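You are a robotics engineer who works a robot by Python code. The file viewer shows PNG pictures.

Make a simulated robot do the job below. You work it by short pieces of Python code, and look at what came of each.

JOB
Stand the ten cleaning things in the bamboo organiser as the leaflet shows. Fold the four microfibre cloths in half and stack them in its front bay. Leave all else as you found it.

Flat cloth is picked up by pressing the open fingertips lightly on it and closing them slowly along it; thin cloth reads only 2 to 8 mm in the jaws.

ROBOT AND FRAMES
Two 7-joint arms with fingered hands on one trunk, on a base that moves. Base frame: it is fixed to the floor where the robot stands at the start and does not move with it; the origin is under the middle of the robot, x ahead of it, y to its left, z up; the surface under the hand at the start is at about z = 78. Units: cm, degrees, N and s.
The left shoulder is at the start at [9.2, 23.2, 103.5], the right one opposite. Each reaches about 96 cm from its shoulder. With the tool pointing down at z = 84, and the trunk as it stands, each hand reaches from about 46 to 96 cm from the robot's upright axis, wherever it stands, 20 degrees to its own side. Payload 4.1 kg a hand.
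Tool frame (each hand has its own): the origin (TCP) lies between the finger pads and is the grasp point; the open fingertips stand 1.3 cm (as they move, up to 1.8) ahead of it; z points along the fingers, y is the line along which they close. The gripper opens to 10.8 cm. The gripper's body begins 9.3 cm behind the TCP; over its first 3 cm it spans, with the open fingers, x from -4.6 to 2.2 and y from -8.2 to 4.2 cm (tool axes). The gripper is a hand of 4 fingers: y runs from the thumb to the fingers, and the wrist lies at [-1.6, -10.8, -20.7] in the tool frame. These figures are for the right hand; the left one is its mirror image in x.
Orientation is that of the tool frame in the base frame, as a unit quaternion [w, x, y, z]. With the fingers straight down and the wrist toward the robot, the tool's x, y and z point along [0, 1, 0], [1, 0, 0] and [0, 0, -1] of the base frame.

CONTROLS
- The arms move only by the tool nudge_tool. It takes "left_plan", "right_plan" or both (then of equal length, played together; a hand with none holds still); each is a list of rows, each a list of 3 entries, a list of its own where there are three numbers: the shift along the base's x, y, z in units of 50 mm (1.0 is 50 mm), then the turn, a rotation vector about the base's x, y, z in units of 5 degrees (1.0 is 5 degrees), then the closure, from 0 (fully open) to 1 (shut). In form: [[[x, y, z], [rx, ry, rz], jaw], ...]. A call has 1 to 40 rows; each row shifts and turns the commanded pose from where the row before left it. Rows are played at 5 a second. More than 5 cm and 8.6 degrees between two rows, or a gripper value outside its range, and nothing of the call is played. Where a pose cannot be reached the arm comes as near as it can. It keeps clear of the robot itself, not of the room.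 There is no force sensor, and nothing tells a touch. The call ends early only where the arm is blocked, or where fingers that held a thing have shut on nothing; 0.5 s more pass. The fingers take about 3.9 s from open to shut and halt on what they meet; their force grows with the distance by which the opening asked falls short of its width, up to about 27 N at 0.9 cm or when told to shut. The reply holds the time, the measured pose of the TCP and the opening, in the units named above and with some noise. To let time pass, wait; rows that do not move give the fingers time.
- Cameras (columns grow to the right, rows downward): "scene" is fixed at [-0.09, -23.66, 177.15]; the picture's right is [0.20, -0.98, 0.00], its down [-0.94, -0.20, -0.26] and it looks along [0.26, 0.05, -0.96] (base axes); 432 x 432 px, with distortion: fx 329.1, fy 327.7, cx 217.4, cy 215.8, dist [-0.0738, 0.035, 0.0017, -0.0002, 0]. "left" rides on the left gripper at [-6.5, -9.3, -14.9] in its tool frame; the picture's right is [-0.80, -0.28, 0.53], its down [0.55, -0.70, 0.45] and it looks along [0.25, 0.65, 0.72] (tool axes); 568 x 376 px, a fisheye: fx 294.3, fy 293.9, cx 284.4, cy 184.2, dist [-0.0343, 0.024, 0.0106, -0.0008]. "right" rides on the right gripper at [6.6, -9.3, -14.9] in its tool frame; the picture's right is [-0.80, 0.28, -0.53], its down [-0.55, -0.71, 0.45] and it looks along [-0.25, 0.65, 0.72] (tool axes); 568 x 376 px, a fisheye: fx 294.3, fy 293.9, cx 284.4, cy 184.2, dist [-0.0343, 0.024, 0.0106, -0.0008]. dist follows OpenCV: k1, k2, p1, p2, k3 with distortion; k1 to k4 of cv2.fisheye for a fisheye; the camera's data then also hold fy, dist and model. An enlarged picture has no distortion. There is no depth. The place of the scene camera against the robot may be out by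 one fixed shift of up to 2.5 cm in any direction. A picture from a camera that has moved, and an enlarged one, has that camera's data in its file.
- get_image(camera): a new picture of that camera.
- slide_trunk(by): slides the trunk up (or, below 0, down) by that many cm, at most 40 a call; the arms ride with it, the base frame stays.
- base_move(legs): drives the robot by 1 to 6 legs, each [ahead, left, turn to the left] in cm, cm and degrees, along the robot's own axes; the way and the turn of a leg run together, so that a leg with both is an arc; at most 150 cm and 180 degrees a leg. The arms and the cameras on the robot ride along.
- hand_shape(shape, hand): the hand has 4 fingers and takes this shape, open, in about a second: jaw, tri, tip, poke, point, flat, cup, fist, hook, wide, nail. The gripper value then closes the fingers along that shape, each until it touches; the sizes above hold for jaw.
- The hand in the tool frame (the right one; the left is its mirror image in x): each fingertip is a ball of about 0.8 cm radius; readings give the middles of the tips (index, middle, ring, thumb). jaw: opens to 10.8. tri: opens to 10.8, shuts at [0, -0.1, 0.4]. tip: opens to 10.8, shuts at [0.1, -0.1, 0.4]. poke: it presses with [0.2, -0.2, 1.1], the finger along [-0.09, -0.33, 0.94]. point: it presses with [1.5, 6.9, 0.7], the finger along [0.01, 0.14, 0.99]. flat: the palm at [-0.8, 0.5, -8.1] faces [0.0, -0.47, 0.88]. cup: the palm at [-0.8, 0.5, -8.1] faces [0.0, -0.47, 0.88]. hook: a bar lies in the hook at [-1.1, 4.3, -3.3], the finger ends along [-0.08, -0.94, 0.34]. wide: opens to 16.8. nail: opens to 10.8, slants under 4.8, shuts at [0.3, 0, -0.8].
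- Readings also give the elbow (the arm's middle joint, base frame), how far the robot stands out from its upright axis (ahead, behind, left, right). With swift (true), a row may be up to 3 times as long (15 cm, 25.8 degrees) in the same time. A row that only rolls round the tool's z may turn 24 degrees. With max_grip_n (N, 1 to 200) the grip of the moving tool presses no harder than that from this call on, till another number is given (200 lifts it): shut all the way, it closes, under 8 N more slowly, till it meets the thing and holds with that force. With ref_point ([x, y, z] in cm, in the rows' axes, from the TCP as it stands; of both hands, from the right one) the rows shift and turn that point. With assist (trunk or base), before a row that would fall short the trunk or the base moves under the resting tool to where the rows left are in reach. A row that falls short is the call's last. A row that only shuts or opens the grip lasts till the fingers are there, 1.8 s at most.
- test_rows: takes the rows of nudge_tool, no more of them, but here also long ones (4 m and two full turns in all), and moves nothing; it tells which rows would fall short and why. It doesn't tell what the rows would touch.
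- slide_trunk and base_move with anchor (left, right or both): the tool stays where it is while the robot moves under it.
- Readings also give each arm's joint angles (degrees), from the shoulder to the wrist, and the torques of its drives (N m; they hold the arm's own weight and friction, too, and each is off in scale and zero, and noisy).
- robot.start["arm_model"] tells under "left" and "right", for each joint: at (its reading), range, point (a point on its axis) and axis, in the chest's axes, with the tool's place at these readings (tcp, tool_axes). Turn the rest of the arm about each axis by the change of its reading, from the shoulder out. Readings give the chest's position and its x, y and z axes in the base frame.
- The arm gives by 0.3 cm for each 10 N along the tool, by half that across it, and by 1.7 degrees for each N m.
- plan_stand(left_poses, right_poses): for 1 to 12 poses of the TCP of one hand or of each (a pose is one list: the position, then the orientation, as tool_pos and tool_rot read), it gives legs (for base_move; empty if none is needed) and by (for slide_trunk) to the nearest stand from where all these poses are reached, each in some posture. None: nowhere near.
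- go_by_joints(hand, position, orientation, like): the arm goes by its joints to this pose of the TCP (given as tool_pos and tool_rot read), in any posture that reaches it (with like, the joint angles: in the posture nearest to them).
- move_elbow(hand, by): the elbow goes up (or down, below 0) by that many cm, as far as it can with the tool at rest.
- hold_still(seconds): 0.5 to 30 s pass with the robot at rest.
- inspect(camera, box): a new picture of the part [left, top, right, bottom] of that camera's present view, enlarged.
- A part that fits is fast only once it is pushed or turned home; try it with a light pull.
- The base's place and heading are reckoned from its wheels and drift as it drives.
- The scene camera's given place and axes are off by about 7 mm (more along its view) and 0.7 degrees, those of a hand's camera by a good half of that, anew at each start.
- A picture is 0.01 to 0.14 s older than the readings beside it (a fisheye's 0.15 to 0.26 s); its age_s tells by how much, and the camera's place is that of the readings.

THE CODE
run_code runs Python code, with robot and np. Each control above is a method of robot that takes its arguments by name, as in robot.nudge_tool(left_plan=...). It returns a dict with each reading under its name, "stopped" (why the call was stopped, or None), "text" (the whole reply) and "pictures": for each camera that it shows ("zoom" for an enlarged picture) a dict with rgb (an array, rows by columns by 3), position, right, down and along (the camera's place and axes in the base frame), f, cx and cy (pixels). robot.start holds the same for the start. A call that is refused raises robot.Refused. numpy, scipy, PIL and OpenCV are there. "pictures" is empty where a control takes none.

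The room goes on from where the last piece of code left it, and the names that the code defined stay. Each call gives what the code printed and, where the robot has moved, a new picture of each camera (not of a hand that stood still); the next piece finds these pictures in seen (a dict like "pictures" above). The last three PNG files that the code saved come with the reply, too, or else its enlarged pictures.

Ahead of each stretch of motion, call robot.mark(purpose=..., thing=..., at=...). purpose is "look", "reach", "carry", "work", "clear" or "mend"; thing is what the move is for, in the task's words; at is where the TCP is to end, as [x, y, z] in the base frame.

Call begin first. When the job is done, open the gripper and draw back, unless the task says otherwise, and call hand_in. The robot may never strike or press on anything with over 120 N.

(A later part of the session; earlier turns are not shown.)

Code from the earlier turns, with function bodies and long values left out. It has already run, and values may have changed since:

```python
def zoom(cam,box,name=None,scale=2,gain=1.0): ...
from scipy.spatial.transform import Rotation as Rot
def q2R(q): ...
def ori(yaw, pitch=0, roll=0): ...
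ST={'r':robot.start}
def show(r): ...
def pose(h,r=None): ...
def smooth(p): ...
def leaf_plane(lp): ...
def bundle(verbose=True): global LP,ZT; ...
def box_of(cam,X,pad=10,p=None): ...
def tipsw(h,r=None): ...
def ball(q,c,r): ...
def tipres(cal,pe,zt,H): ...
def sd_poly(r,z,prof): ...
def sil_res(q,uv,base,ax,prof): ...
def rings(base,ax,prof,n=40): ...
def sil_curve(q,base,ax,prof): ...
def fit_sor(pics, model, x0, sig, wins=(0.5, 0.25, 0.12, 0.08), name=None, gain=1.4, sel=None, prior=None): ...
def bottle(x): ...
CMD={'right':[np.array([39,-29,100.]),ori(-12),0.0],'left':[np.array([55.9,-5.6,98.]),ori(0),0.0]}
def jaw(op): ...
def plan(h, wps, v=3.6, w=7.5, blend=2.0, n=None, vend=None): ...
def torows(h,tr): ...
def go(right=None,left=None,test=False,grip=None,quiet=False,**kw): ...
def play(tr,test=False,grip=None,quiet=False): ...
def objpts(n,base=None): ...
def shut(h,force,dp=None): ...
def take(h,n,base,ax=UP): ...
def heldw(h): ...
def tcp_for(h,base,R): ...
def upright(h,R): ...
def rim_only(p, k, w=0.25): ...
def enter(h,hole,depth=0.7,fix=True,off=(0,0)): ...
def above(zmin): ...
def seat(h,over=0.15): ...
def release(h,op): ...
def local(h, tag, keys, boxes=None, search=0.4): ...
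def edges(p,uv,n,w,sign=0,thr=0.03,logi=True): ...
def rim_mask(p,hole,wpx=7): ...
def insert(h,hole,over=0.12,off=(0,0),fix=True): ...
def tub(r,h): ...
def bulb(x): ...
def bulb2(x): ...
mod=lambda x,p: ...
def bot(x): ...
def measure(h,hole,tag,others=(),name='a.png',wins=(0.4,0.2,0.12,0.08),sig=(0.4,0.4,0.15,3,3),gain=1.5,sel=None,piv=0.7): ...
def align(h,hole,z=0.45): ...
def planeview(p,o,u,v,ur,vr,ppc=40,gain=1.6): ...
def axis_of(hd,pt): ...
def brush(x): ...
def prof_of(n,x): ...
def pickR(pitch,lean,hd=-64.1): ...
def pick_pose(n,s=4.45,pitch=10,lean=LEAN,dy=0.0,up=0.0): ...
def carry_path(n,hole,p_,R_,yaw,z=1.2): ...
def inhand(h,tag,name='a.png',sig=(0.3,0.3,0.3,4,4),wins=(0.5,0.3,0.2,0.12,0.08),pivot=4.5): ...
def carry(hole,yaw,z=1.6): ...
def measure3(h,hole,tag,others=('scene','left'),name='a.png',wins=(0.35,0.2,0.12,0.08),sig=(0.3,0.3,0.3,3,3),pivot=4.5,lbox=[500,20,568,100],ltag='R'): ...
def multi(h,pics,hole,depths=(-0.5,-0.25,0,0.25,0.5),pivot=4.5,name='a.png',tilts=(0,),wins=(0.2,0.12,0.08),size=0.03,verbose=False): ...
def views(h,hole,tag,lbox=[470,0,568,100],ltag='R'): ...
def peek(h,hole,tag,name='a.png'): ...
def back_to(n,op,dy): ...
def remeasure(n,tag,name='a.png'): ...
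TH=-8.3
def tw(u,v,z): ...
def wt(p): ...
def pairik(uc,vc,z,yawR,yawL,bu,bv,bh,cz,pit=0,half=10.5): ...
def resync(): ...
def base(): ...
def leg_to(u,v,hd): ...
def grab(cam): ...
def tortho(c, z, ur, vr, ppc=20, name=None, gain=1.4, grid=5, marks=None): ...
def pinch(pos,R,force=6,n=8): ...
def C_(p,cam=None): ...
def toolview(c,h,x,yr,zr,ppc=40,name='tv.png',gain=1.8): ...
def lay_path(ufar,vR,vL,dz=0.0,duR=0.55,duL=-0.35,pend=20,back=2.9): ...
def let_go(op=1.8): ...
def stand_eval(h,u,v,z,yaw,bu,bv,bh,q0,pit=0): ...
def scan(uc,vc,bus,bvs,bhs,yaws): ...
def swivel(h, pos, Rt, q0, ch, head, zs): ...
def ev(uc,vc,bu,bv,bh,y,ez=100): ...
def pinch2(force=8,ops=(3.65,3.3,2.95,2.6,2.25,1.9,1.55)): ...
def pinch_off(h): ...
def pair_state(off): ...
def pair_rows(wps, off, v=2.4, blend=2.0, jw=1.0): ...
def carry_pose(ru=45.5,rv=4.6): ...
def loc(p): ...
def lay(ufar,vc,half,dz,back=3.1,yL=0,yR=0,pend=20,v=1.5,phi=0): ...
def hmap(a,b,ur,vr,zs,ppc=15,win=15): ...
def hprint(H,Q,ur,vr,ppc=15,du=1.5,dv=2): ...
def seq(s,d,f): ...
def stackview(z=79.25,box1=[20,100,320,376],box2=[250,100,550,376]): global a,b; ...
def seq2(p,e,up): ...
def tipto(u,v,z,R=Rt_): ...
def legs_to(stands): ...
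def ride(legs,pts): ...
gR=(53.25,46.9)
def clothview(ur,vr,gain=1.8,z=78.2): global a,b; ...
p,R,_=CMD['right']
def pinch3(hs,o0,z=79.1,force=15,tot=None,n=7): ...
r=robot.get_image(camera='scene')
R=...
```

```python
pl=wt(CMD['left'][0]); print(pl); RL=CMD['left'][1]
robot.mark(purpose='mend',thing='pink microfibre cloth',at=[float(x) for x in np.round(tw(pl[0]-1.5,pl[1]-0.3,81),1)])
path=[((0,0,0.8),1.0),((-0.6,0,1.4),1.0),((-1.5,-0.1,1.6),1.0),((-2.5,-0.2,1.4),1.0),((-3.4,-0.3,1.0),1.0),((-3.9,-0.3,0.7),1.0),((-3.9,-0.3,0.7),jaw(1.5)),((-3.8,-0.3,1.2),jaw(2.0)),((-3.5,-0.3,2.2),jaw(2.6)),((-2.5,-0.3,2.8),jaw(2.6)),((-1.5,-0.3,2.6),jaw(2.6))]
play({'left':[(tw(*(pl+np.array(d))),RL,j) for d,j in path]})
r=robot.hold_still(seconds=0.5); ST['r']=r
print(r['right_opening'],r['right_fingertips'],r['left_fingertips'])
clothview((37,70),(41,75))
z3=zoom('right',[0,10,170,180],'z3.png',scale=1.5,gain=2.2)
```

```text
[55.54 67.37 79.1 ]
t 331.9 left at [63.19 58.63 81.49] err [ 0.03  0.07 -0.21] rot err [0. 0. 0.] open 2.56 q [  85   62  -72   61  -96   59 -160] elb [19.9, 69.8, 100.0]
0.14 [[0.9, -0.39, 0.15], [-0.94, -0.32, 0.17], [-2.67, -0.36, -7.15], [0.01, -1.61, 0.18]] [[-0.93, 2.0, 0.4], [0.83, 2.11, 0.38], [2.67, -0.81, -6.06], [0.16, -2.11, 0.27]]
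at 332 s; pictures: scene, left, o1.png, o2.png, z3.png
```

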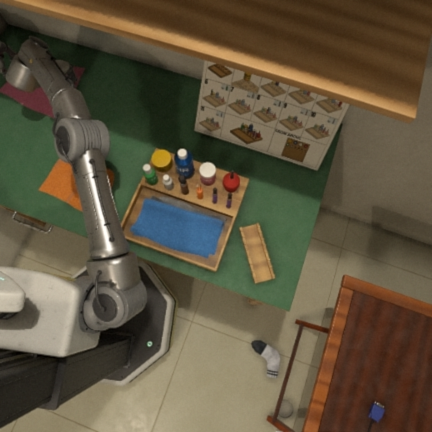

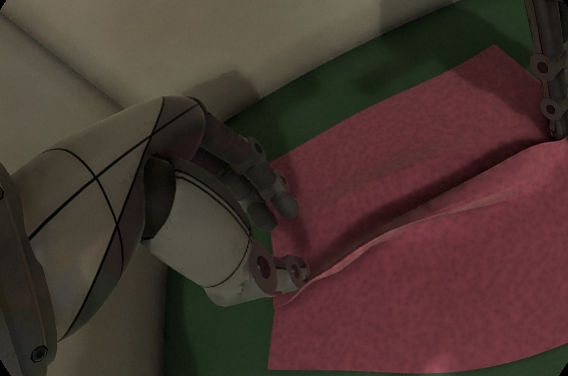

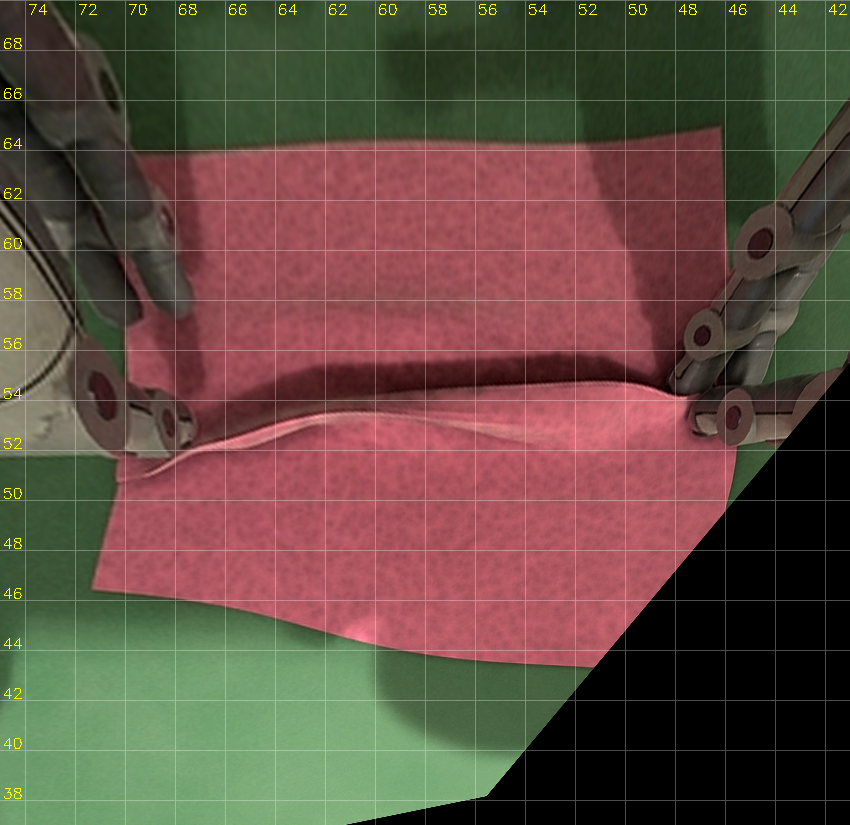

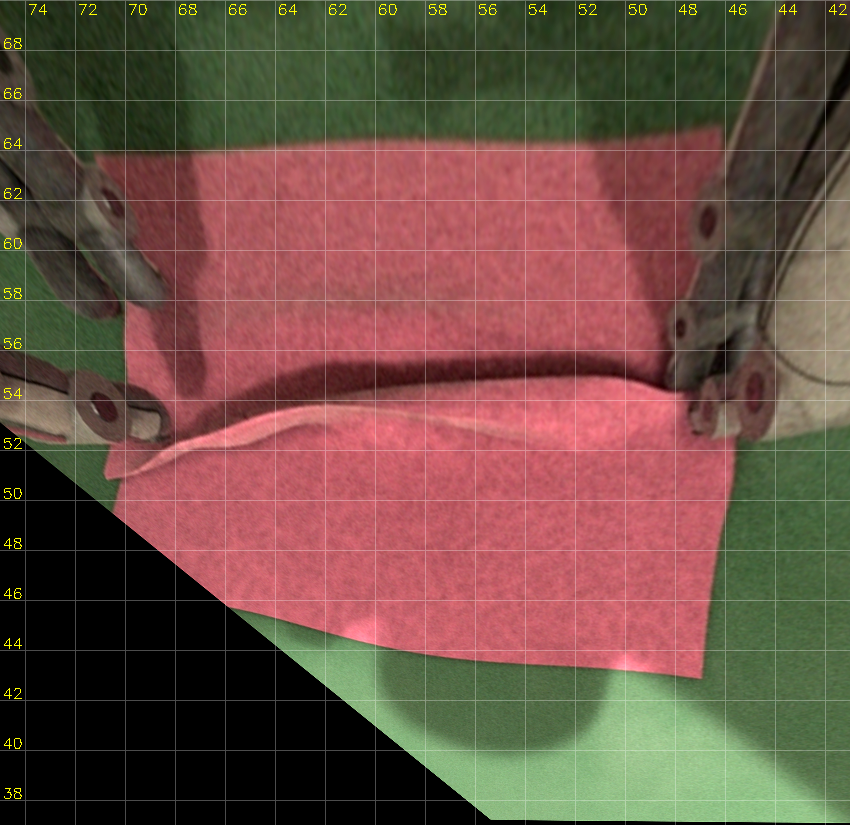

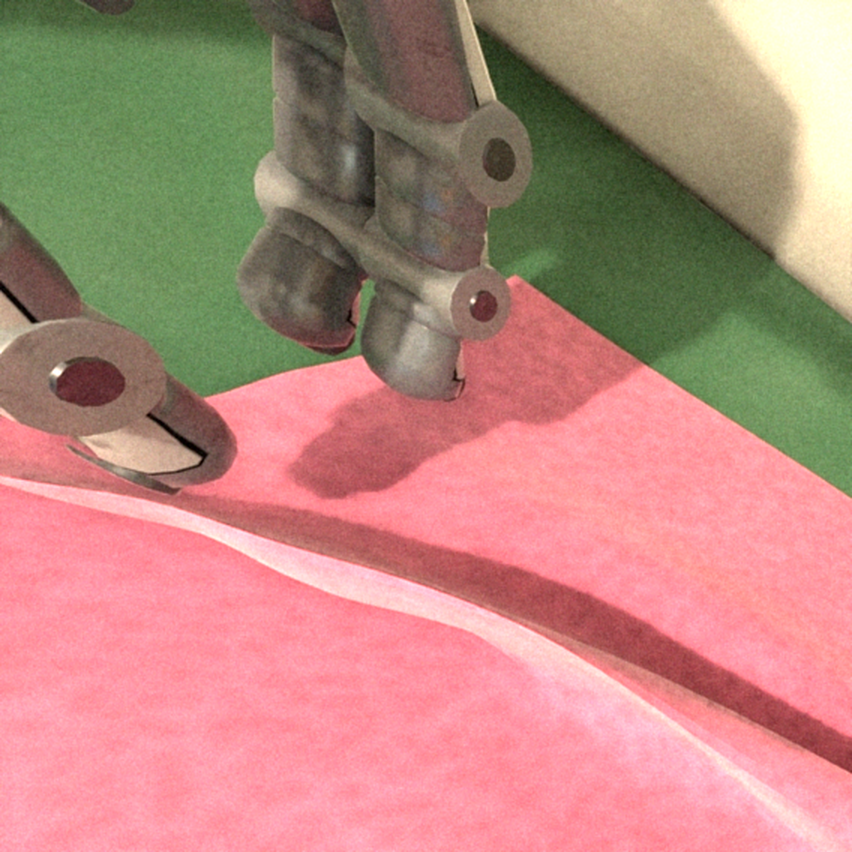

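```python
zr=zoom('right',[0,40,150,190],'z1.png',scale=1.5,gain=2.2); zl=zoom('left',[255,190,405,340],'z2.png',scale=1.5,gain=2.2)
a,b=C_(zr,'right'),C_(zl,'left')
ur,vr=(46,60),(58,72)
H,Q=hmap(a,b,ur,vr,np.arange(77.9,81.5,0.05),ppc=25,win=17)
hprint(H,Q,ur,vr,ppc=25,du=0.5,dv=1)
```

```text
u\v      71     70     69     68     67     66     65     64     63     62     61     60     59
59.0    .    78.10    .      .    77.90    .      .      .      .      .      .      .      .  
58.5  78.40  78.10    .      .    77.90    .      .      .      .      .      .      .      .  
58.0    .      .      .      .    78.00  78.15    .      .      .      .      .      .      .  
57.5    .      .      .      .    78.15  78.25  78.35    .      .      .      .      .      .  
57.0    .      .    78.10    .    78.25  78.35  78.45  78.45    .      .      .      .      .  
56.5    .    78.30  78.20  81.45  78.30  78.35  78.45  78.65  78.50    .      .      .      .  
56.0    .    78.35  78.20  78.30  78.25  78.35  78.45  78.45  78.50  78.25  78.10  78.10    .  
55.5    .    78.30  78.20  78.25  78.20  78.25  78.20  78.15  78.20  78.25  78.35  78.15    .  
55.0    .    78.30  78.05  78.10  78.15  78.25  78.10  78.15  78.15  78.35  78.45  78.35    .  
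54.5  79.15  80.20  78.75  78.35  78.15  78.10  78.10  78.25  78.60  78.95  79.20  79.20    .  
54.0  80.60  78.15  78.90  79.75  78.15  78.10  78.25  78.70    .      .    79.95  80.05    .  
53.5  80.15  77.90  78.80  79.80  78.25  78.35  78.85    .      .      .    79.40  80.80    .  
53.0    .      .    79.00  78.55  80.70    .      .    79.55  79.95  80.40  80.35  81.45    .  
52.5    .      .      .      .      .    80.75  79.75  80.25  80.65  78.30  80.85  80.65    .  
52.0    .      .    80.85    .      .    80.00  80.25  80.45  80.65  78.00  80.90  80.90    .  
51.5    .      .      .      .    78.10  80.10  79.30  78.05  78.00  78.05  78.05    .      .  
51.0    .      .      .      .    78.00  78.05  78.05  78.00  78.05  78.05  78.10    .      .  
50.5    .      .      .      .      .    78.05  78.05  78.00  78.05  78.00  81.20    .      .  
50.0    .      .      .      .      .    78.00  78.05  78.05  78.00  78.00    .      .      .  
49.5    .      .      .      .      .      .    78.05  78.05  78.05  77.95    .      .      .  
49.0    .      .      .      .      .      .    77.90  78.05  77.95  78.00    .      .      .  
48.5    .      .      .      .      .      .      .    78.05  78.00  78.05    .      .      .  
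48.0    .      .      .      .      .      .      .    77.90  78.00    .      .      .      .  
47.5    .      .      .      .      .      .      .    77.90  78.20  78.55    .      .      .  
47.0    .      .      .      .      .      .      .      .      .    80.75  77.90    .      .  
46.5    .      .      .      .      .      .    77.90  78.25  79.90    .    77.90    .      .
at 332 s; pictures: z1.png, z2.png
```

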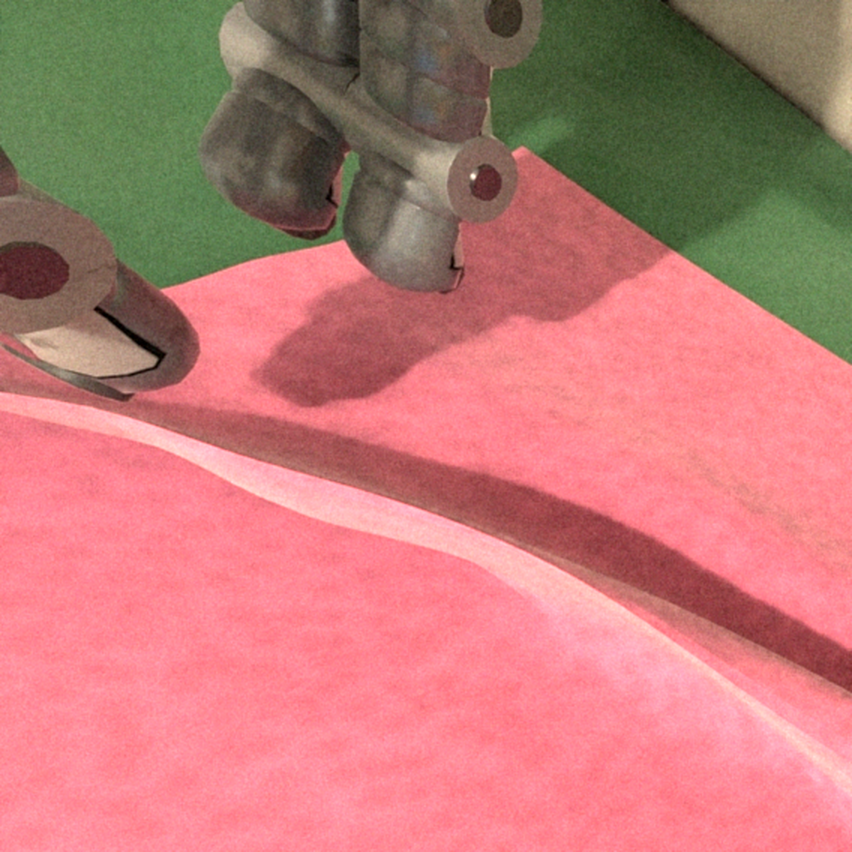

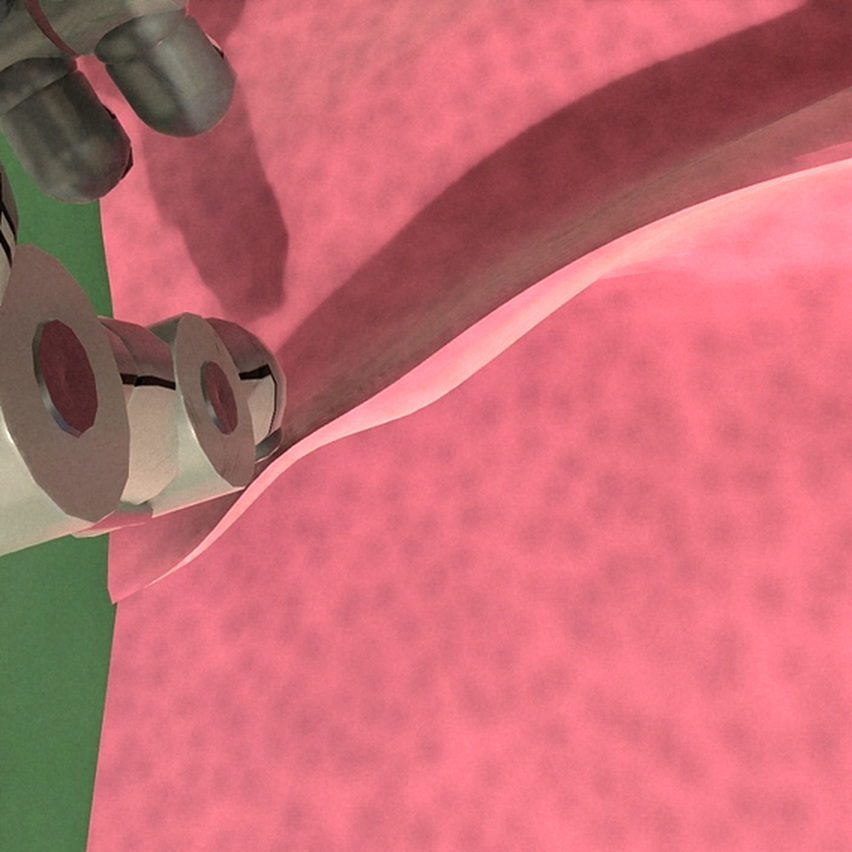

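```python
Rs=ori(TH+12,-6.5)
def by_finger(u,v,z,o,R):
    # TCP so that the middle between the two fingertips is at (u,v,z)
    return tw(u,v,z)-R@np.array([0,0.8+o/2,0.42])
fv=lambda u: 66.6+(u-53.5)*np.tan(np.radians(12))
o0=7.3; u0=58.9
tr=plan('left',[(by_finger(u0,fv(u0),82.2,o0,Rs),Rs,jaw(o0))],v=1.0,w=4,n=6)
tr+=[(by_finger(u0,fv(u0),z,o0,Rs),Rs,jaw(o0)) for z in (81.2,80.2,79.4,78.9,78.72,78.72)]
ks=np.arange(1,8)*0.36
tr+=[(by_finger(u0-k,fv(u0-k),78.72,o0-k,Rs),Rs,jaw(o0-k)) for k in ks]
play({'left':tr},grip=20)
r=robot.hold_still(seconds=0.5); ST['r']=r
P,R=pose('left'); print(r['left_opening'],[np.round(wt(P+R@np.array(t)),2) for t in r['left_fingertips']])
clothview((37,70),(41,75))
z3=zoom('right',[0,10,170,180],'z3.png',scale=1.5,gain=2.2)
```

```text
t 336.7 left at [62.55 58.13 79.8 ] err [ 0.17 -0.04  0.3 ] rot err [ 0.3 -0.9  0. ] open 5.98 q [  85   58  -72   55  -93   65 -164] elb [21.5, 68.1, 99.4]
4.3 [array([55.38, 66.05, 79.32]), array([57.53, 68.48, 79.02]), array([52.95, 69.22, 86.02]), array([52.55, 66.28, 79.91])]
at 339 s; pictures: scene, left, o1.png, o2.png, z3.png
```

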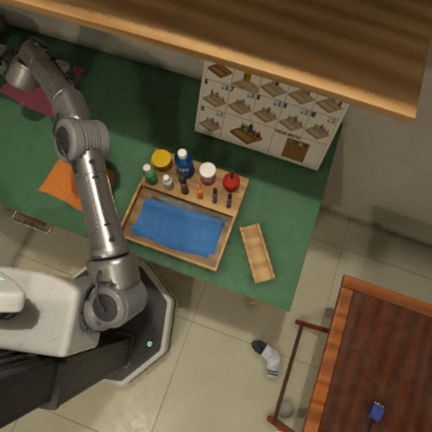

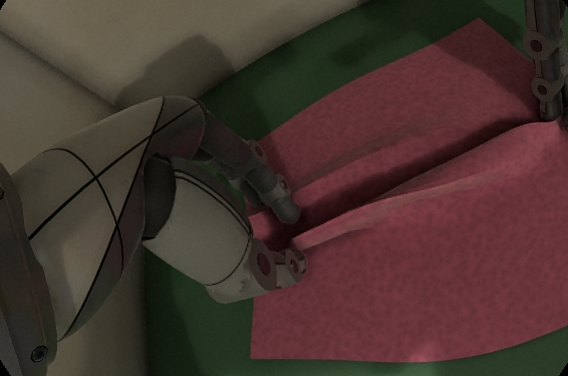

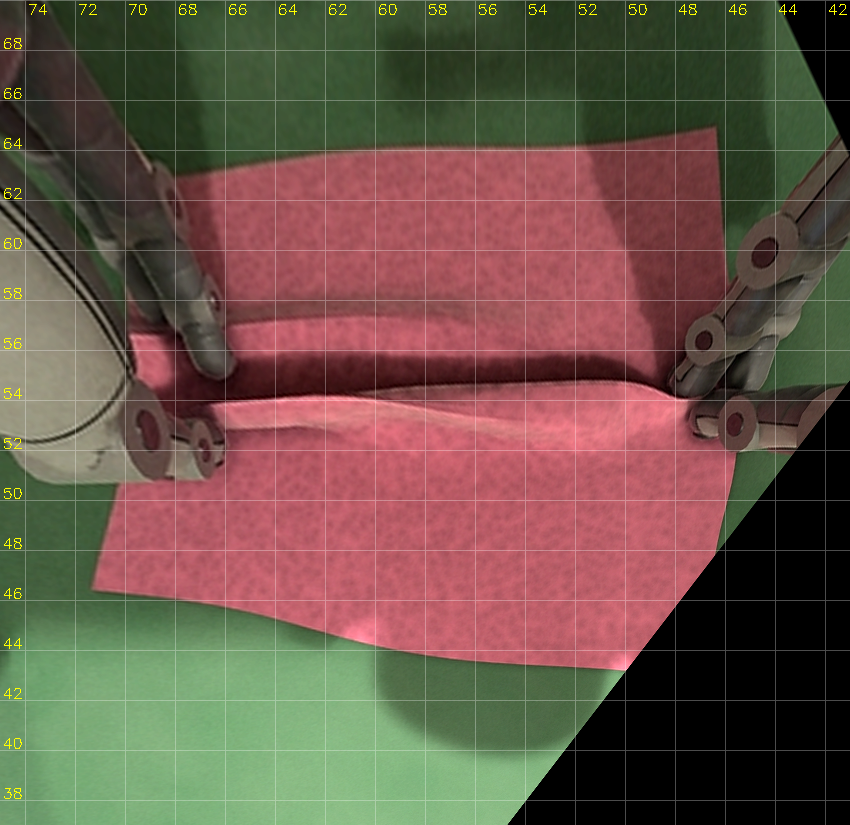

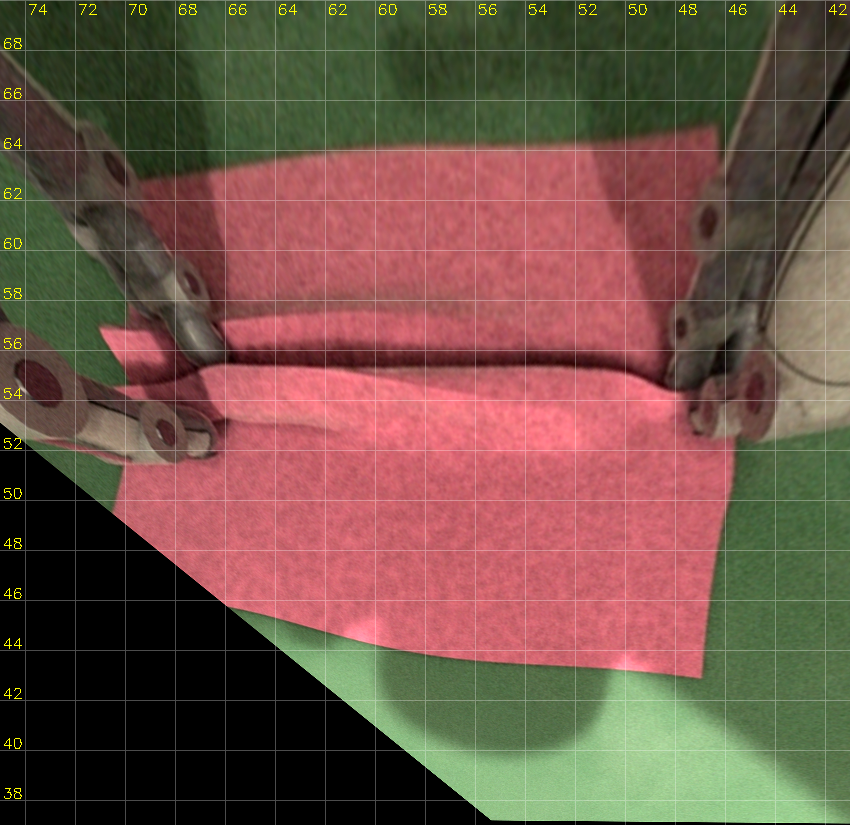

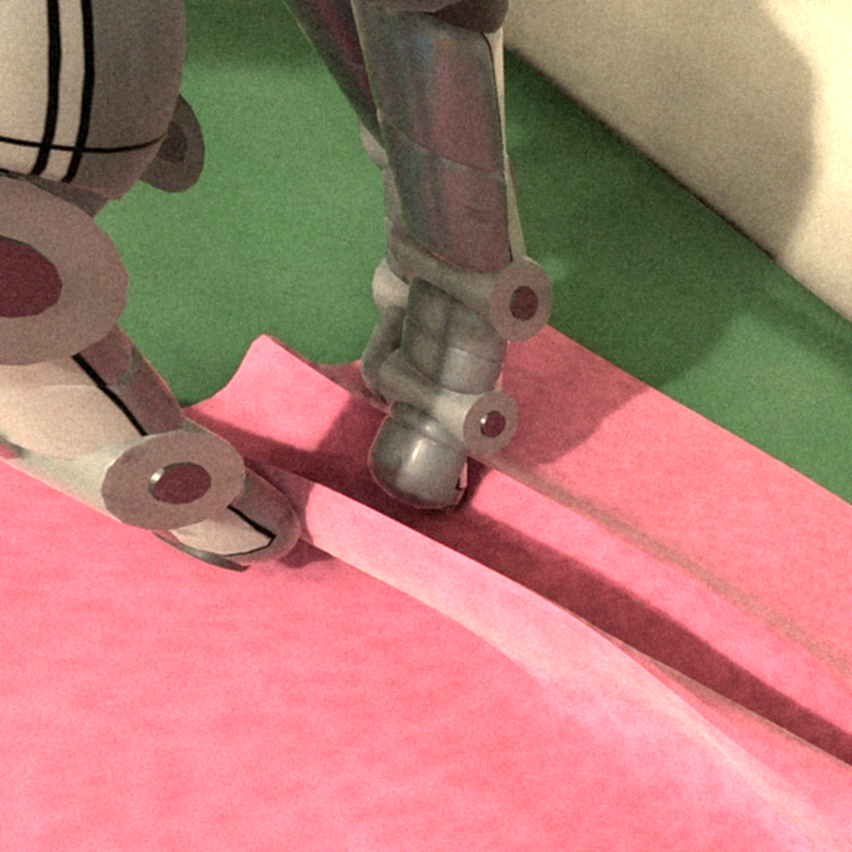

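```python
p,R,_=CMD['left']; pw=wt(p); print(pw)
Rs2=ori(TH+12,-2.5)
tr=[(tw(pw[0]+0.1*i,pw[1],pw[2]-0.05*i),ori(TH+12,-6.5+i),jaw(o)) for i,o in enumerate((4.0,3.3,2.6,1.9))]+[(tw(pw[0]+0.35,pw[1],79.25),Rs2,1.0)]*4
try: play({'left':tr},grip=20)
except RuntimeError as e:
    print(e); resync()
r=robot.hold_still(seconds=0.5); ST['r']=r
for h in ('left','right'):
    P,R=pose(h); print(h,r[h+'_opening'],r[h+'_fingertips'],[np.round(wt(P+R@np.array(t)),2) for t in r[h+'_fingertips']])
clothview((37,70),(41,75))
z3=zoom('right',[0,10,170,180],'z3.png',scale=1.5,gain=2.2)
```

```text
[53.33 66.56 79.5 ]
t 340.6 left at [62.75 58.13 79.44] err [0.03 0.01 0.19] rot err [ 0.3 -0.4 -0.1] open 1.73 q [  84   60  -72   59  -95   61 -162] elb [20.7, 69.1, 99.2]
left 0.77 [[-1.45, 0.37, 0.4], [1.06, 2.33, 0.07], [2.71, -0.74, -6.66], [-0.24, -0.53, 0.22]] [array([54.37, 65.12, 79.  ]), array([55.78, 67.98, 79.26]), array([52.7 , 69.01, 86.11]), array([53.25, 66.12, 79.22])]
right 0.14 [[0.9, -0.39, 0.15], [-0.94, -0.32, 0.17], [-2.67, -0.36, -7.15], [0.01, -1.61, 0.18]] [array([54.41, 47.86, 79.16]), array([54.45, 46.02, 79.14]), array([54.23, 44.27, 86.45]), array([53.18, 46.99, 79.11])]
at 342 s; pictures: scene, left, o1.png, o2.png, z3.png
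```

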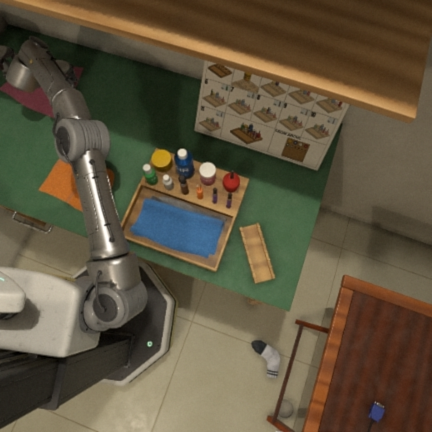

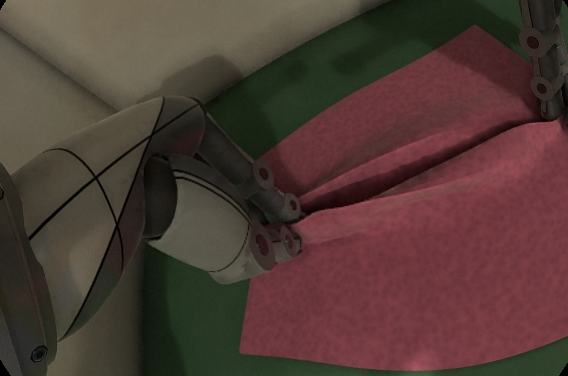

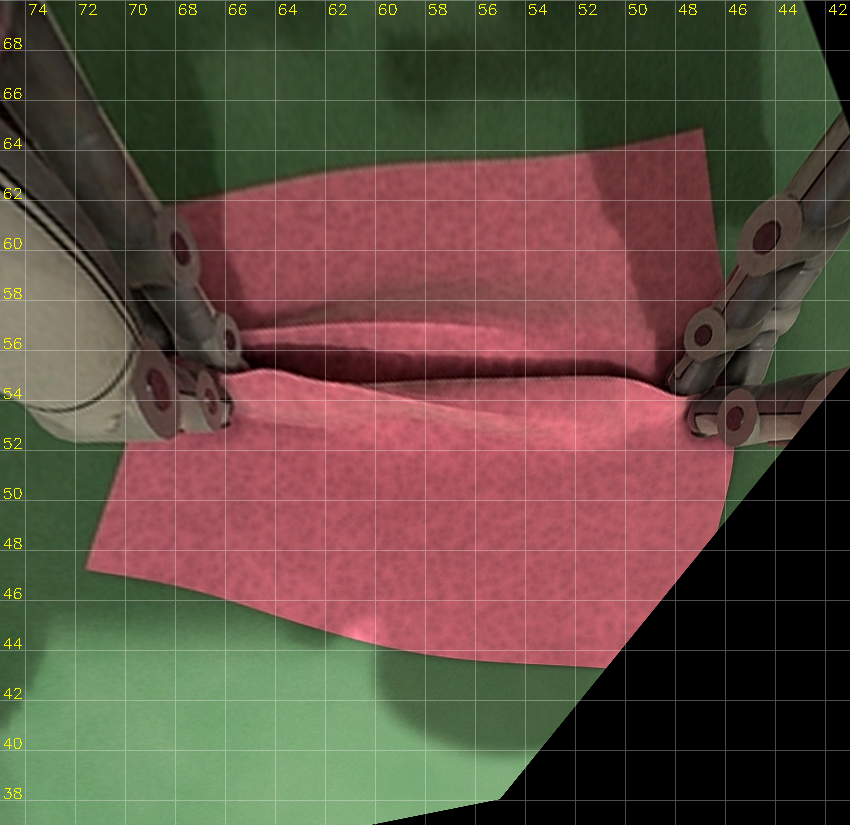

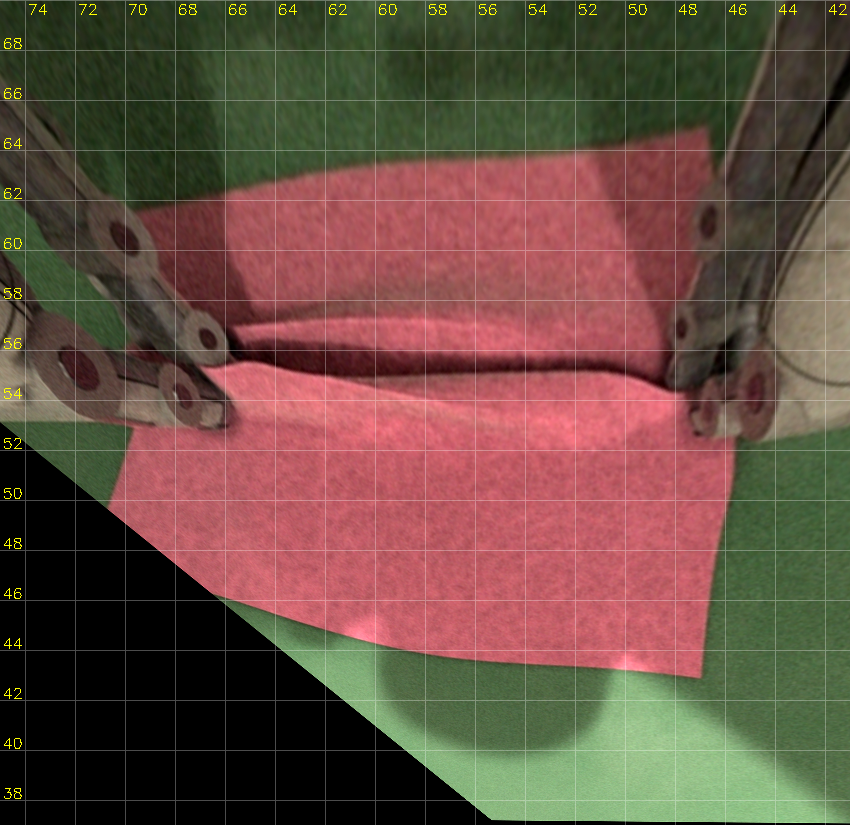

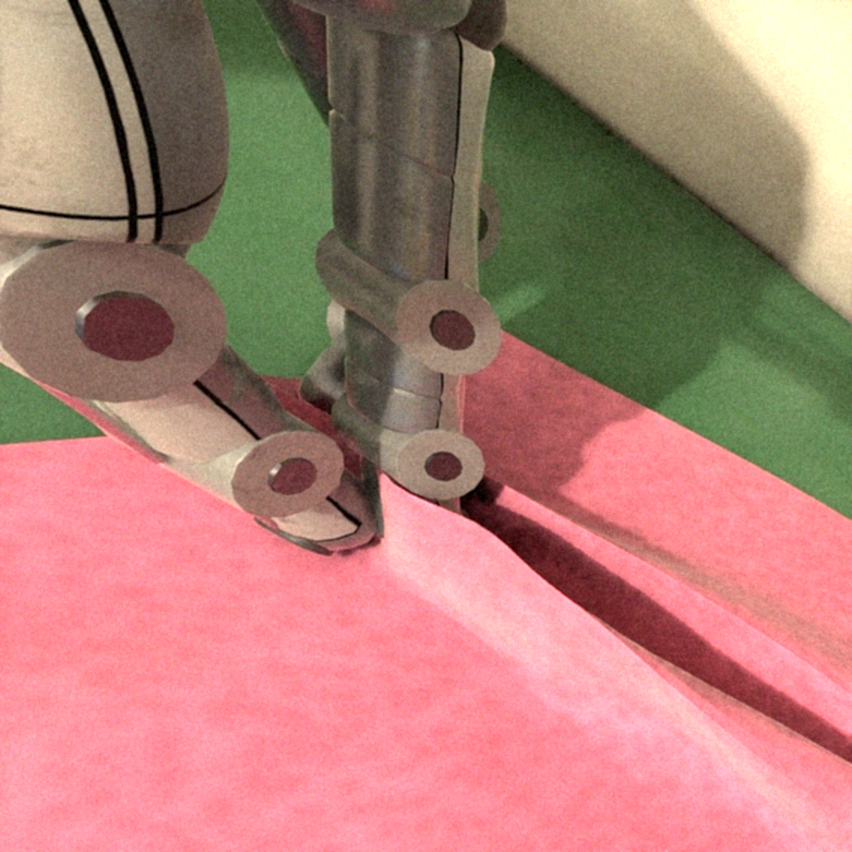

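```python
off={'right':pinch_off('right'),'left':np.array([-0.4,0.1,0])}; s0=pair_state(off); print(s0)
robot.mark(purpose='carry',thing='pink microfibre cloth',at=[float(x) for x in np.round(tw(54.5,46.9,85),1)])
tr=pair_rows([[s0[0],s0[1],85,s0[3],s0[4]+0.15,1,s0[6],s0[7]-2]],off,v=0.9)
tr['left']=[(p,Rot.from_matrix([CMD['left'][1],R]).mean([1-min(1,(i+1)/4),min(1,(i+1)/4)]).as_matrix(),j) for i,(p,R,j) in enumerate(tr['left'])]
play(tr,grip=15)
r=robot.hold_still(seconds=0.5); ST['r']=r
for h in ('left','right'): print(h,r[h+'_opening'],r[h+'_fingertips'])
clothview((37,70),(41,75))
z3=zoom('right',[0,0,260,260],'z3.png',scale=1.5,gain=2.2)
```

```text
[53.85 56.56 79.16 -0.03  9.63 -0.77 -0.92 12.03  0.16]
t 345.1 right at [61.07 38.35 84.94] err [ 0.06 -0.01 -0.08] rot err [-0.  -0.1  0. ] open 0.14 q [ 117    9 -110   35  -77   68 -117] elb [28.7, 12.29, 108.3]
t 345.1 left at [62.82 58.29 84.8 ] err [ 0.06  0.02 -0.2 ] rot err [0.1 0.1 0.2] open 0.25 q [  87   62  -70   60  -94   62 -164] elb [19.9, 69.5, 101.2]
left 0.29 [[-1.42, 0.68, 0.59], [0.94, 2.3, 0.25], [2.66, -0.38, -7.09], [-0.17, -0.1, 0.23]]
right 0.13 [[0.9, -0.39, 0.15], [-0.94, -0.32, 0.17], [-2.67, -0.36, -7.15], [0.01, -1.61, 0.18]]
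at 347 s; pictures: scene, right, left, o1.png, o2.png, z3.png
```

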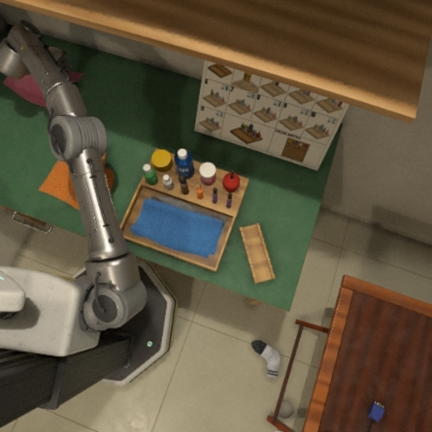

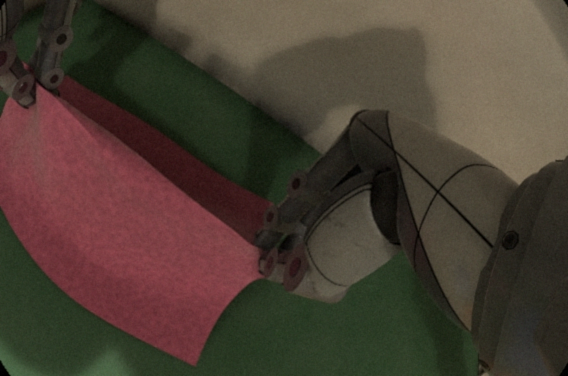

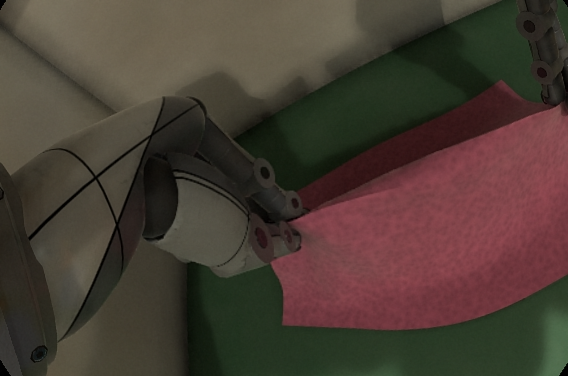

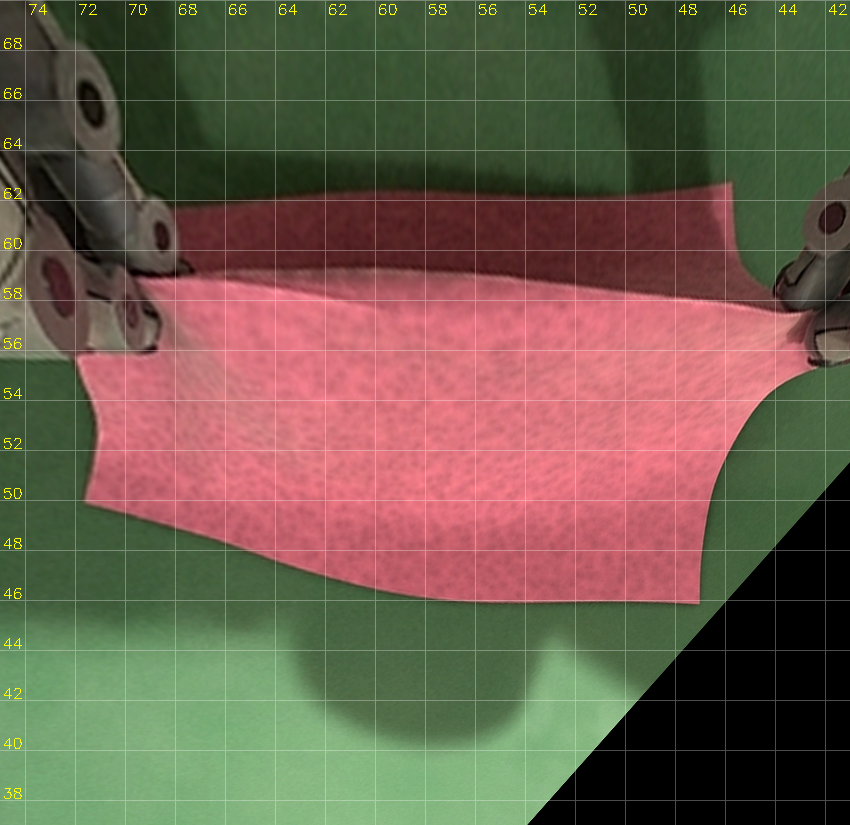

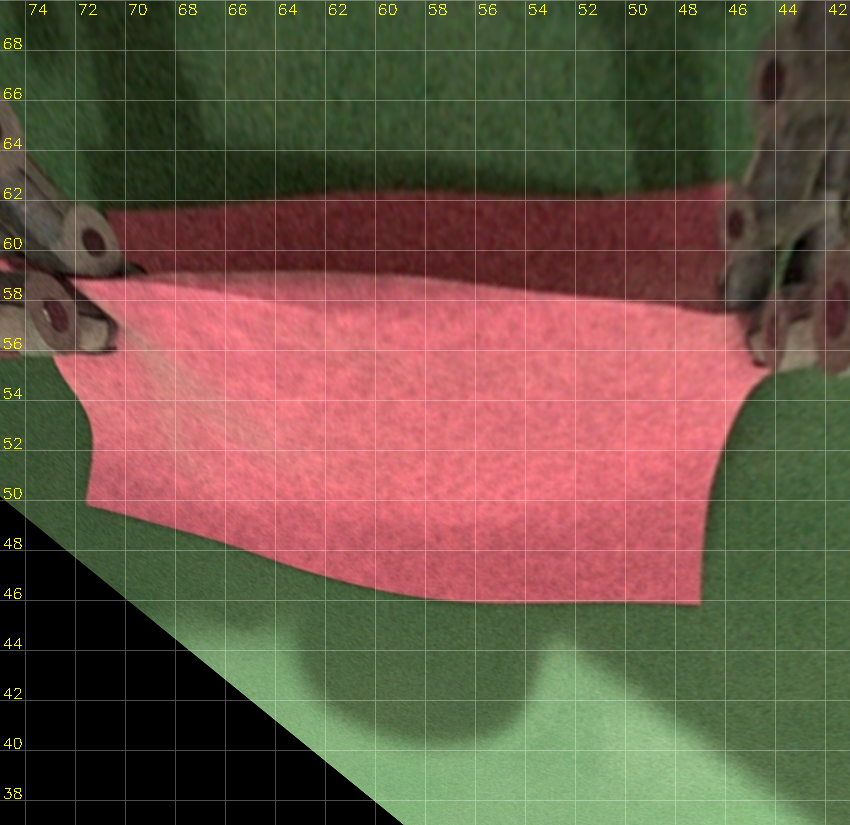

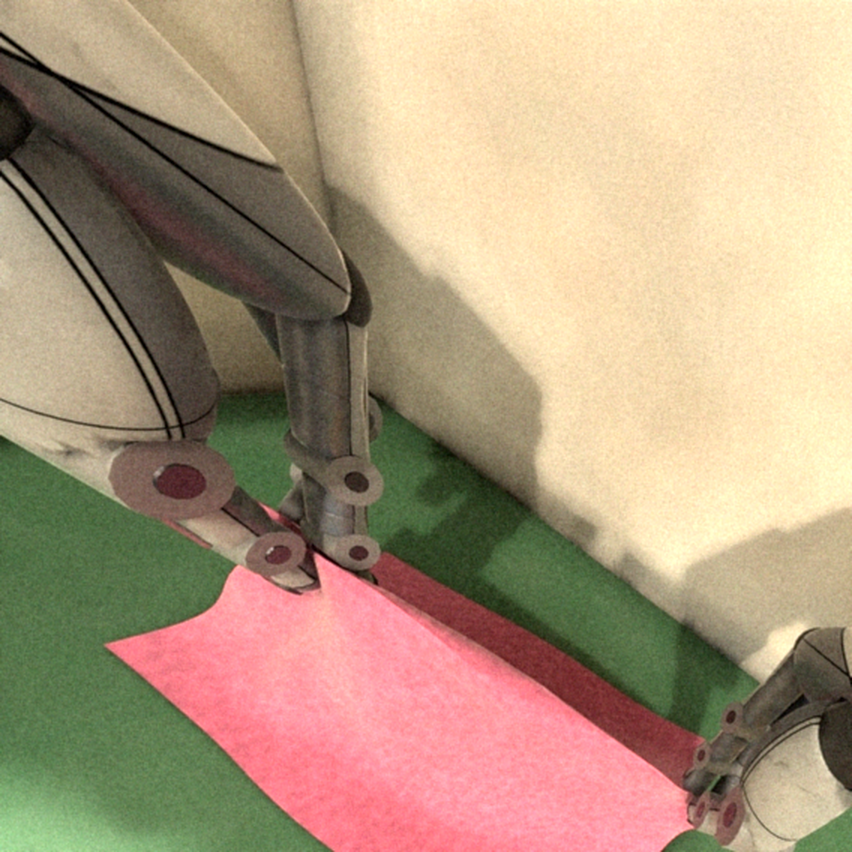

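```python
off={'right':pinch_off('right'),'left':np.array([-0.7,0.3,0])}; s0=pair_state(off); print(s0)
cu,cv,bh=carry_pose(); half=s0[4]
tr=pair_rows([[s0[0]-0.5,s0[1],92,0,half,2,0,9],[s0[0]-11,s0[1]-8,96,5,half,3,0,7],[cu,cv,96.3,bh,half,3,0,4]],off,v=2.6)
robot.mark(purpose='carry',thing='pink microfibre cloth',at=[float(x) for x in np.round(tw(10,-16,96.3),1)])
play(tr)
print(wt(np.array(ST['r']['left_elbow'])),ST['r']['left_fingertips'])
cr=grab('right'); rgb=cr['rgb'].astype(int); m=(rgb[...,0]>rgb[...,1]*1.6)&(rgb[...,2]>rgb[...,1]*0.9)
print('pink px near hands',m[90:130,20:60].mean(),m[235:275,215:250].mean())
if m[90:130,20:60].mean()>0.3 and m[235:275,215:250].mean()>0.3:
    r=robot.base_move(legs=[leg_to(-34.5,-11.3,0)]); ST['r']=r
    show(r); resync()
    print(wt(np.r_[base()[:2],0]),base()[2]-TH,pair_state(off))
    cl=grab('left'); cr=grab('right')
    _=tortho(cl,81.1,(5,45),(-27,15),22,'o1.png',1.3)
    z1=zoom('right',[0,60,300,360],'z1.png',scale=1.5,gain=1.4)
    z2=zoom('left',[258,60,568,370],'z2.png',scale=1.5,gain=1.3)
```

```text
[53.98 56.43 85.   -0.77  9.65  1.   -0.18 10.77  0.  ]
t 352.4 right at [31.88 17.87 96.28] err [ 0.05 -0.01 -0.07] rot err [-0.1 -0.1 -0. ] open 0.11 q [ 145   59 -106  118  -80   67  -95] elb [14.4, -15.9, 126.6]
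t 352.4 left at [29.08 37.68 96.15] err [ 0.07 -0.02 -0.13] rot err [-0.1  0.2 -0.1] open 0.22 q [112  73 -65 125 -89  94 -98] elb [12.3, 70.3, 113.8]
[  2.02  71.34 113.8 ] [[-1.42, 0.68, 0.59], [0.94, 2.3, 0.25], [2.66, -0.38, -7.09], [-0.17, -0.1, 0.23]]
pink px near hands 0.54625 0.9392857142857143
t 356.1 stopped None base [-35.69, -5.89, -8.4] chest [-35.47, -5.93, 92.34]
left [11.04, 2.08, 96.14] [0.019, 0.735, 0.678, 0.017] open 0.22 tri q [112.0, 72.6, -65.2, 125.1, -89.4, 93.6, -98.4] elbow [1.9, 37.6, 113.8]
right [9.45, -17.87, 96.29] [0.022, 0.757, 0.653, 0.018] open 0.11 tri q [145.2, 58.7, -106.1, 118.1, -80.5, 66.6, -95.1] elbow [-15.1, -46.9, 126.6]
[-34.47 -10.98   0.  ] -0.09999999999999964 [10.96 -6.67 96.2  -0.05  9.64  3.09 -0.08  3.74 -0.08]
at 357 s; pictures: scene, right, left, o1.png, z1.png, z2.png
```

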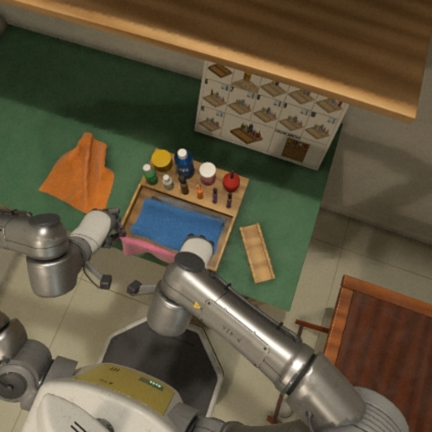

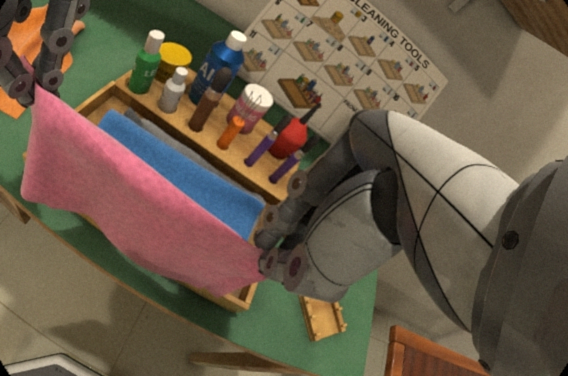

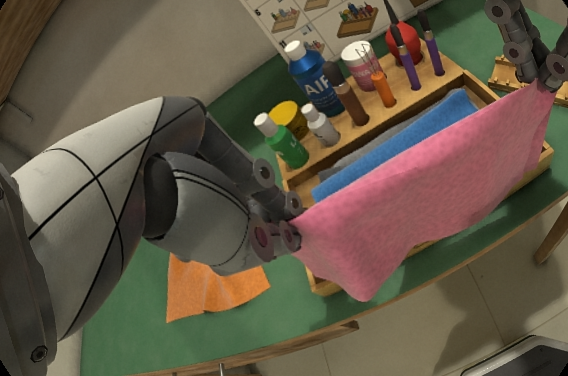

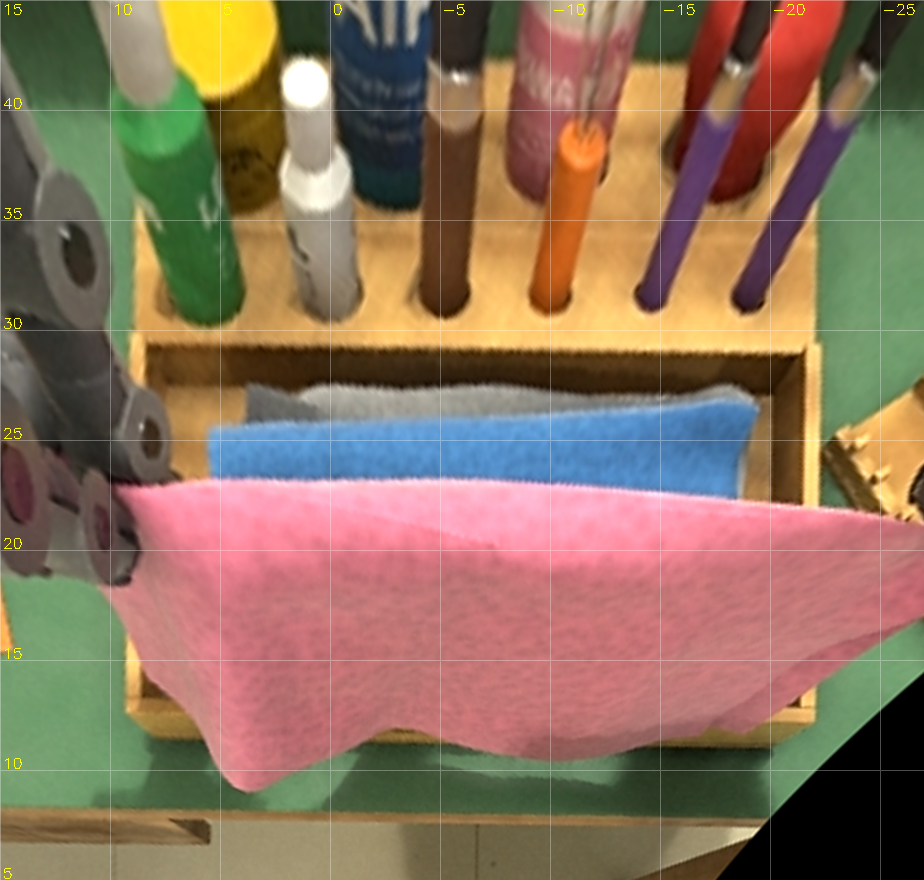

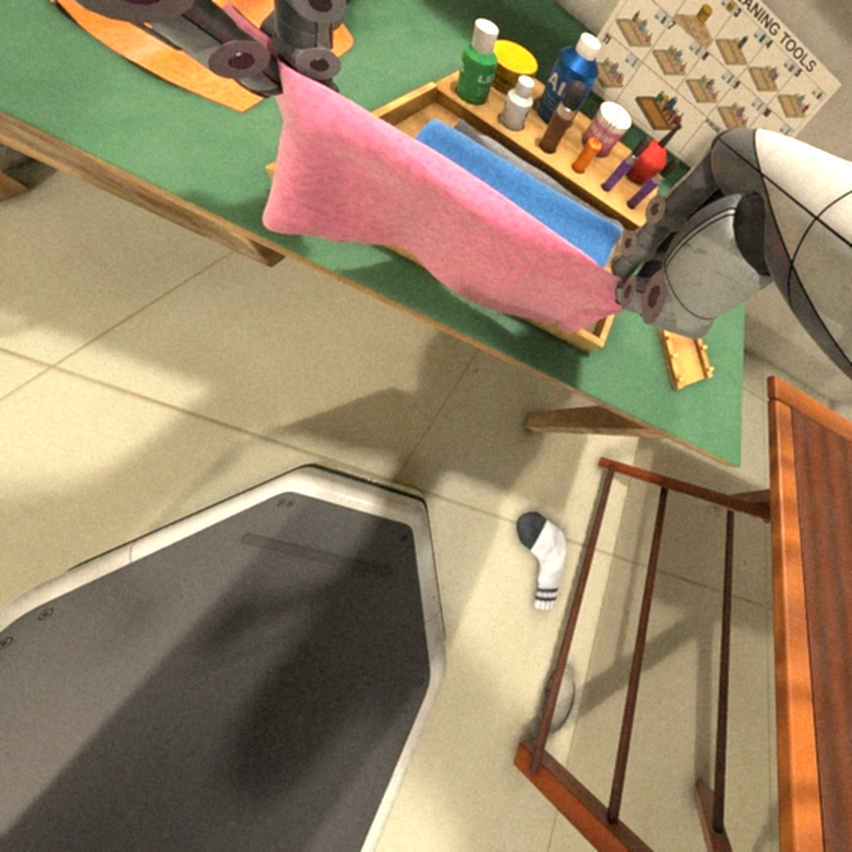

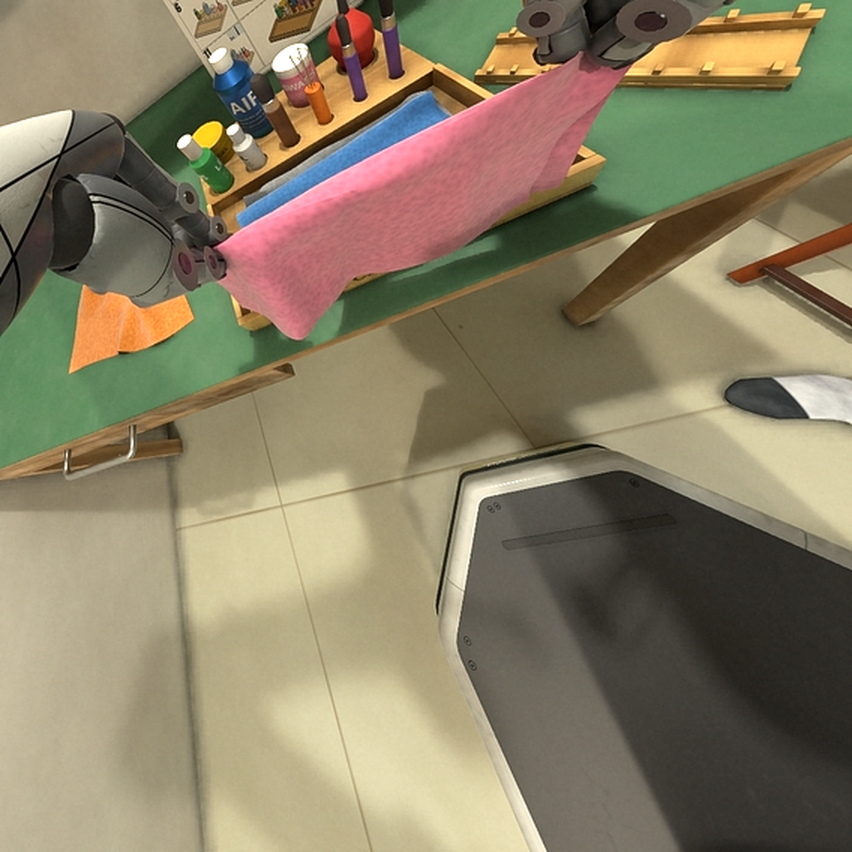

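```python
z1=zoom('left',[260,180,400,320],'z1.png',scale=1.5,gain=1.3)
z2=zoom('right',[0,60,150,210],'z2.png',scale=1.5,gain=1.4)
z3=zoom('scene',[100,205,180,285],'z3.png',scale=2,gain=1.3)
```

```text
at 357 s; pictures: z1.png, z2.png, z3.png
```

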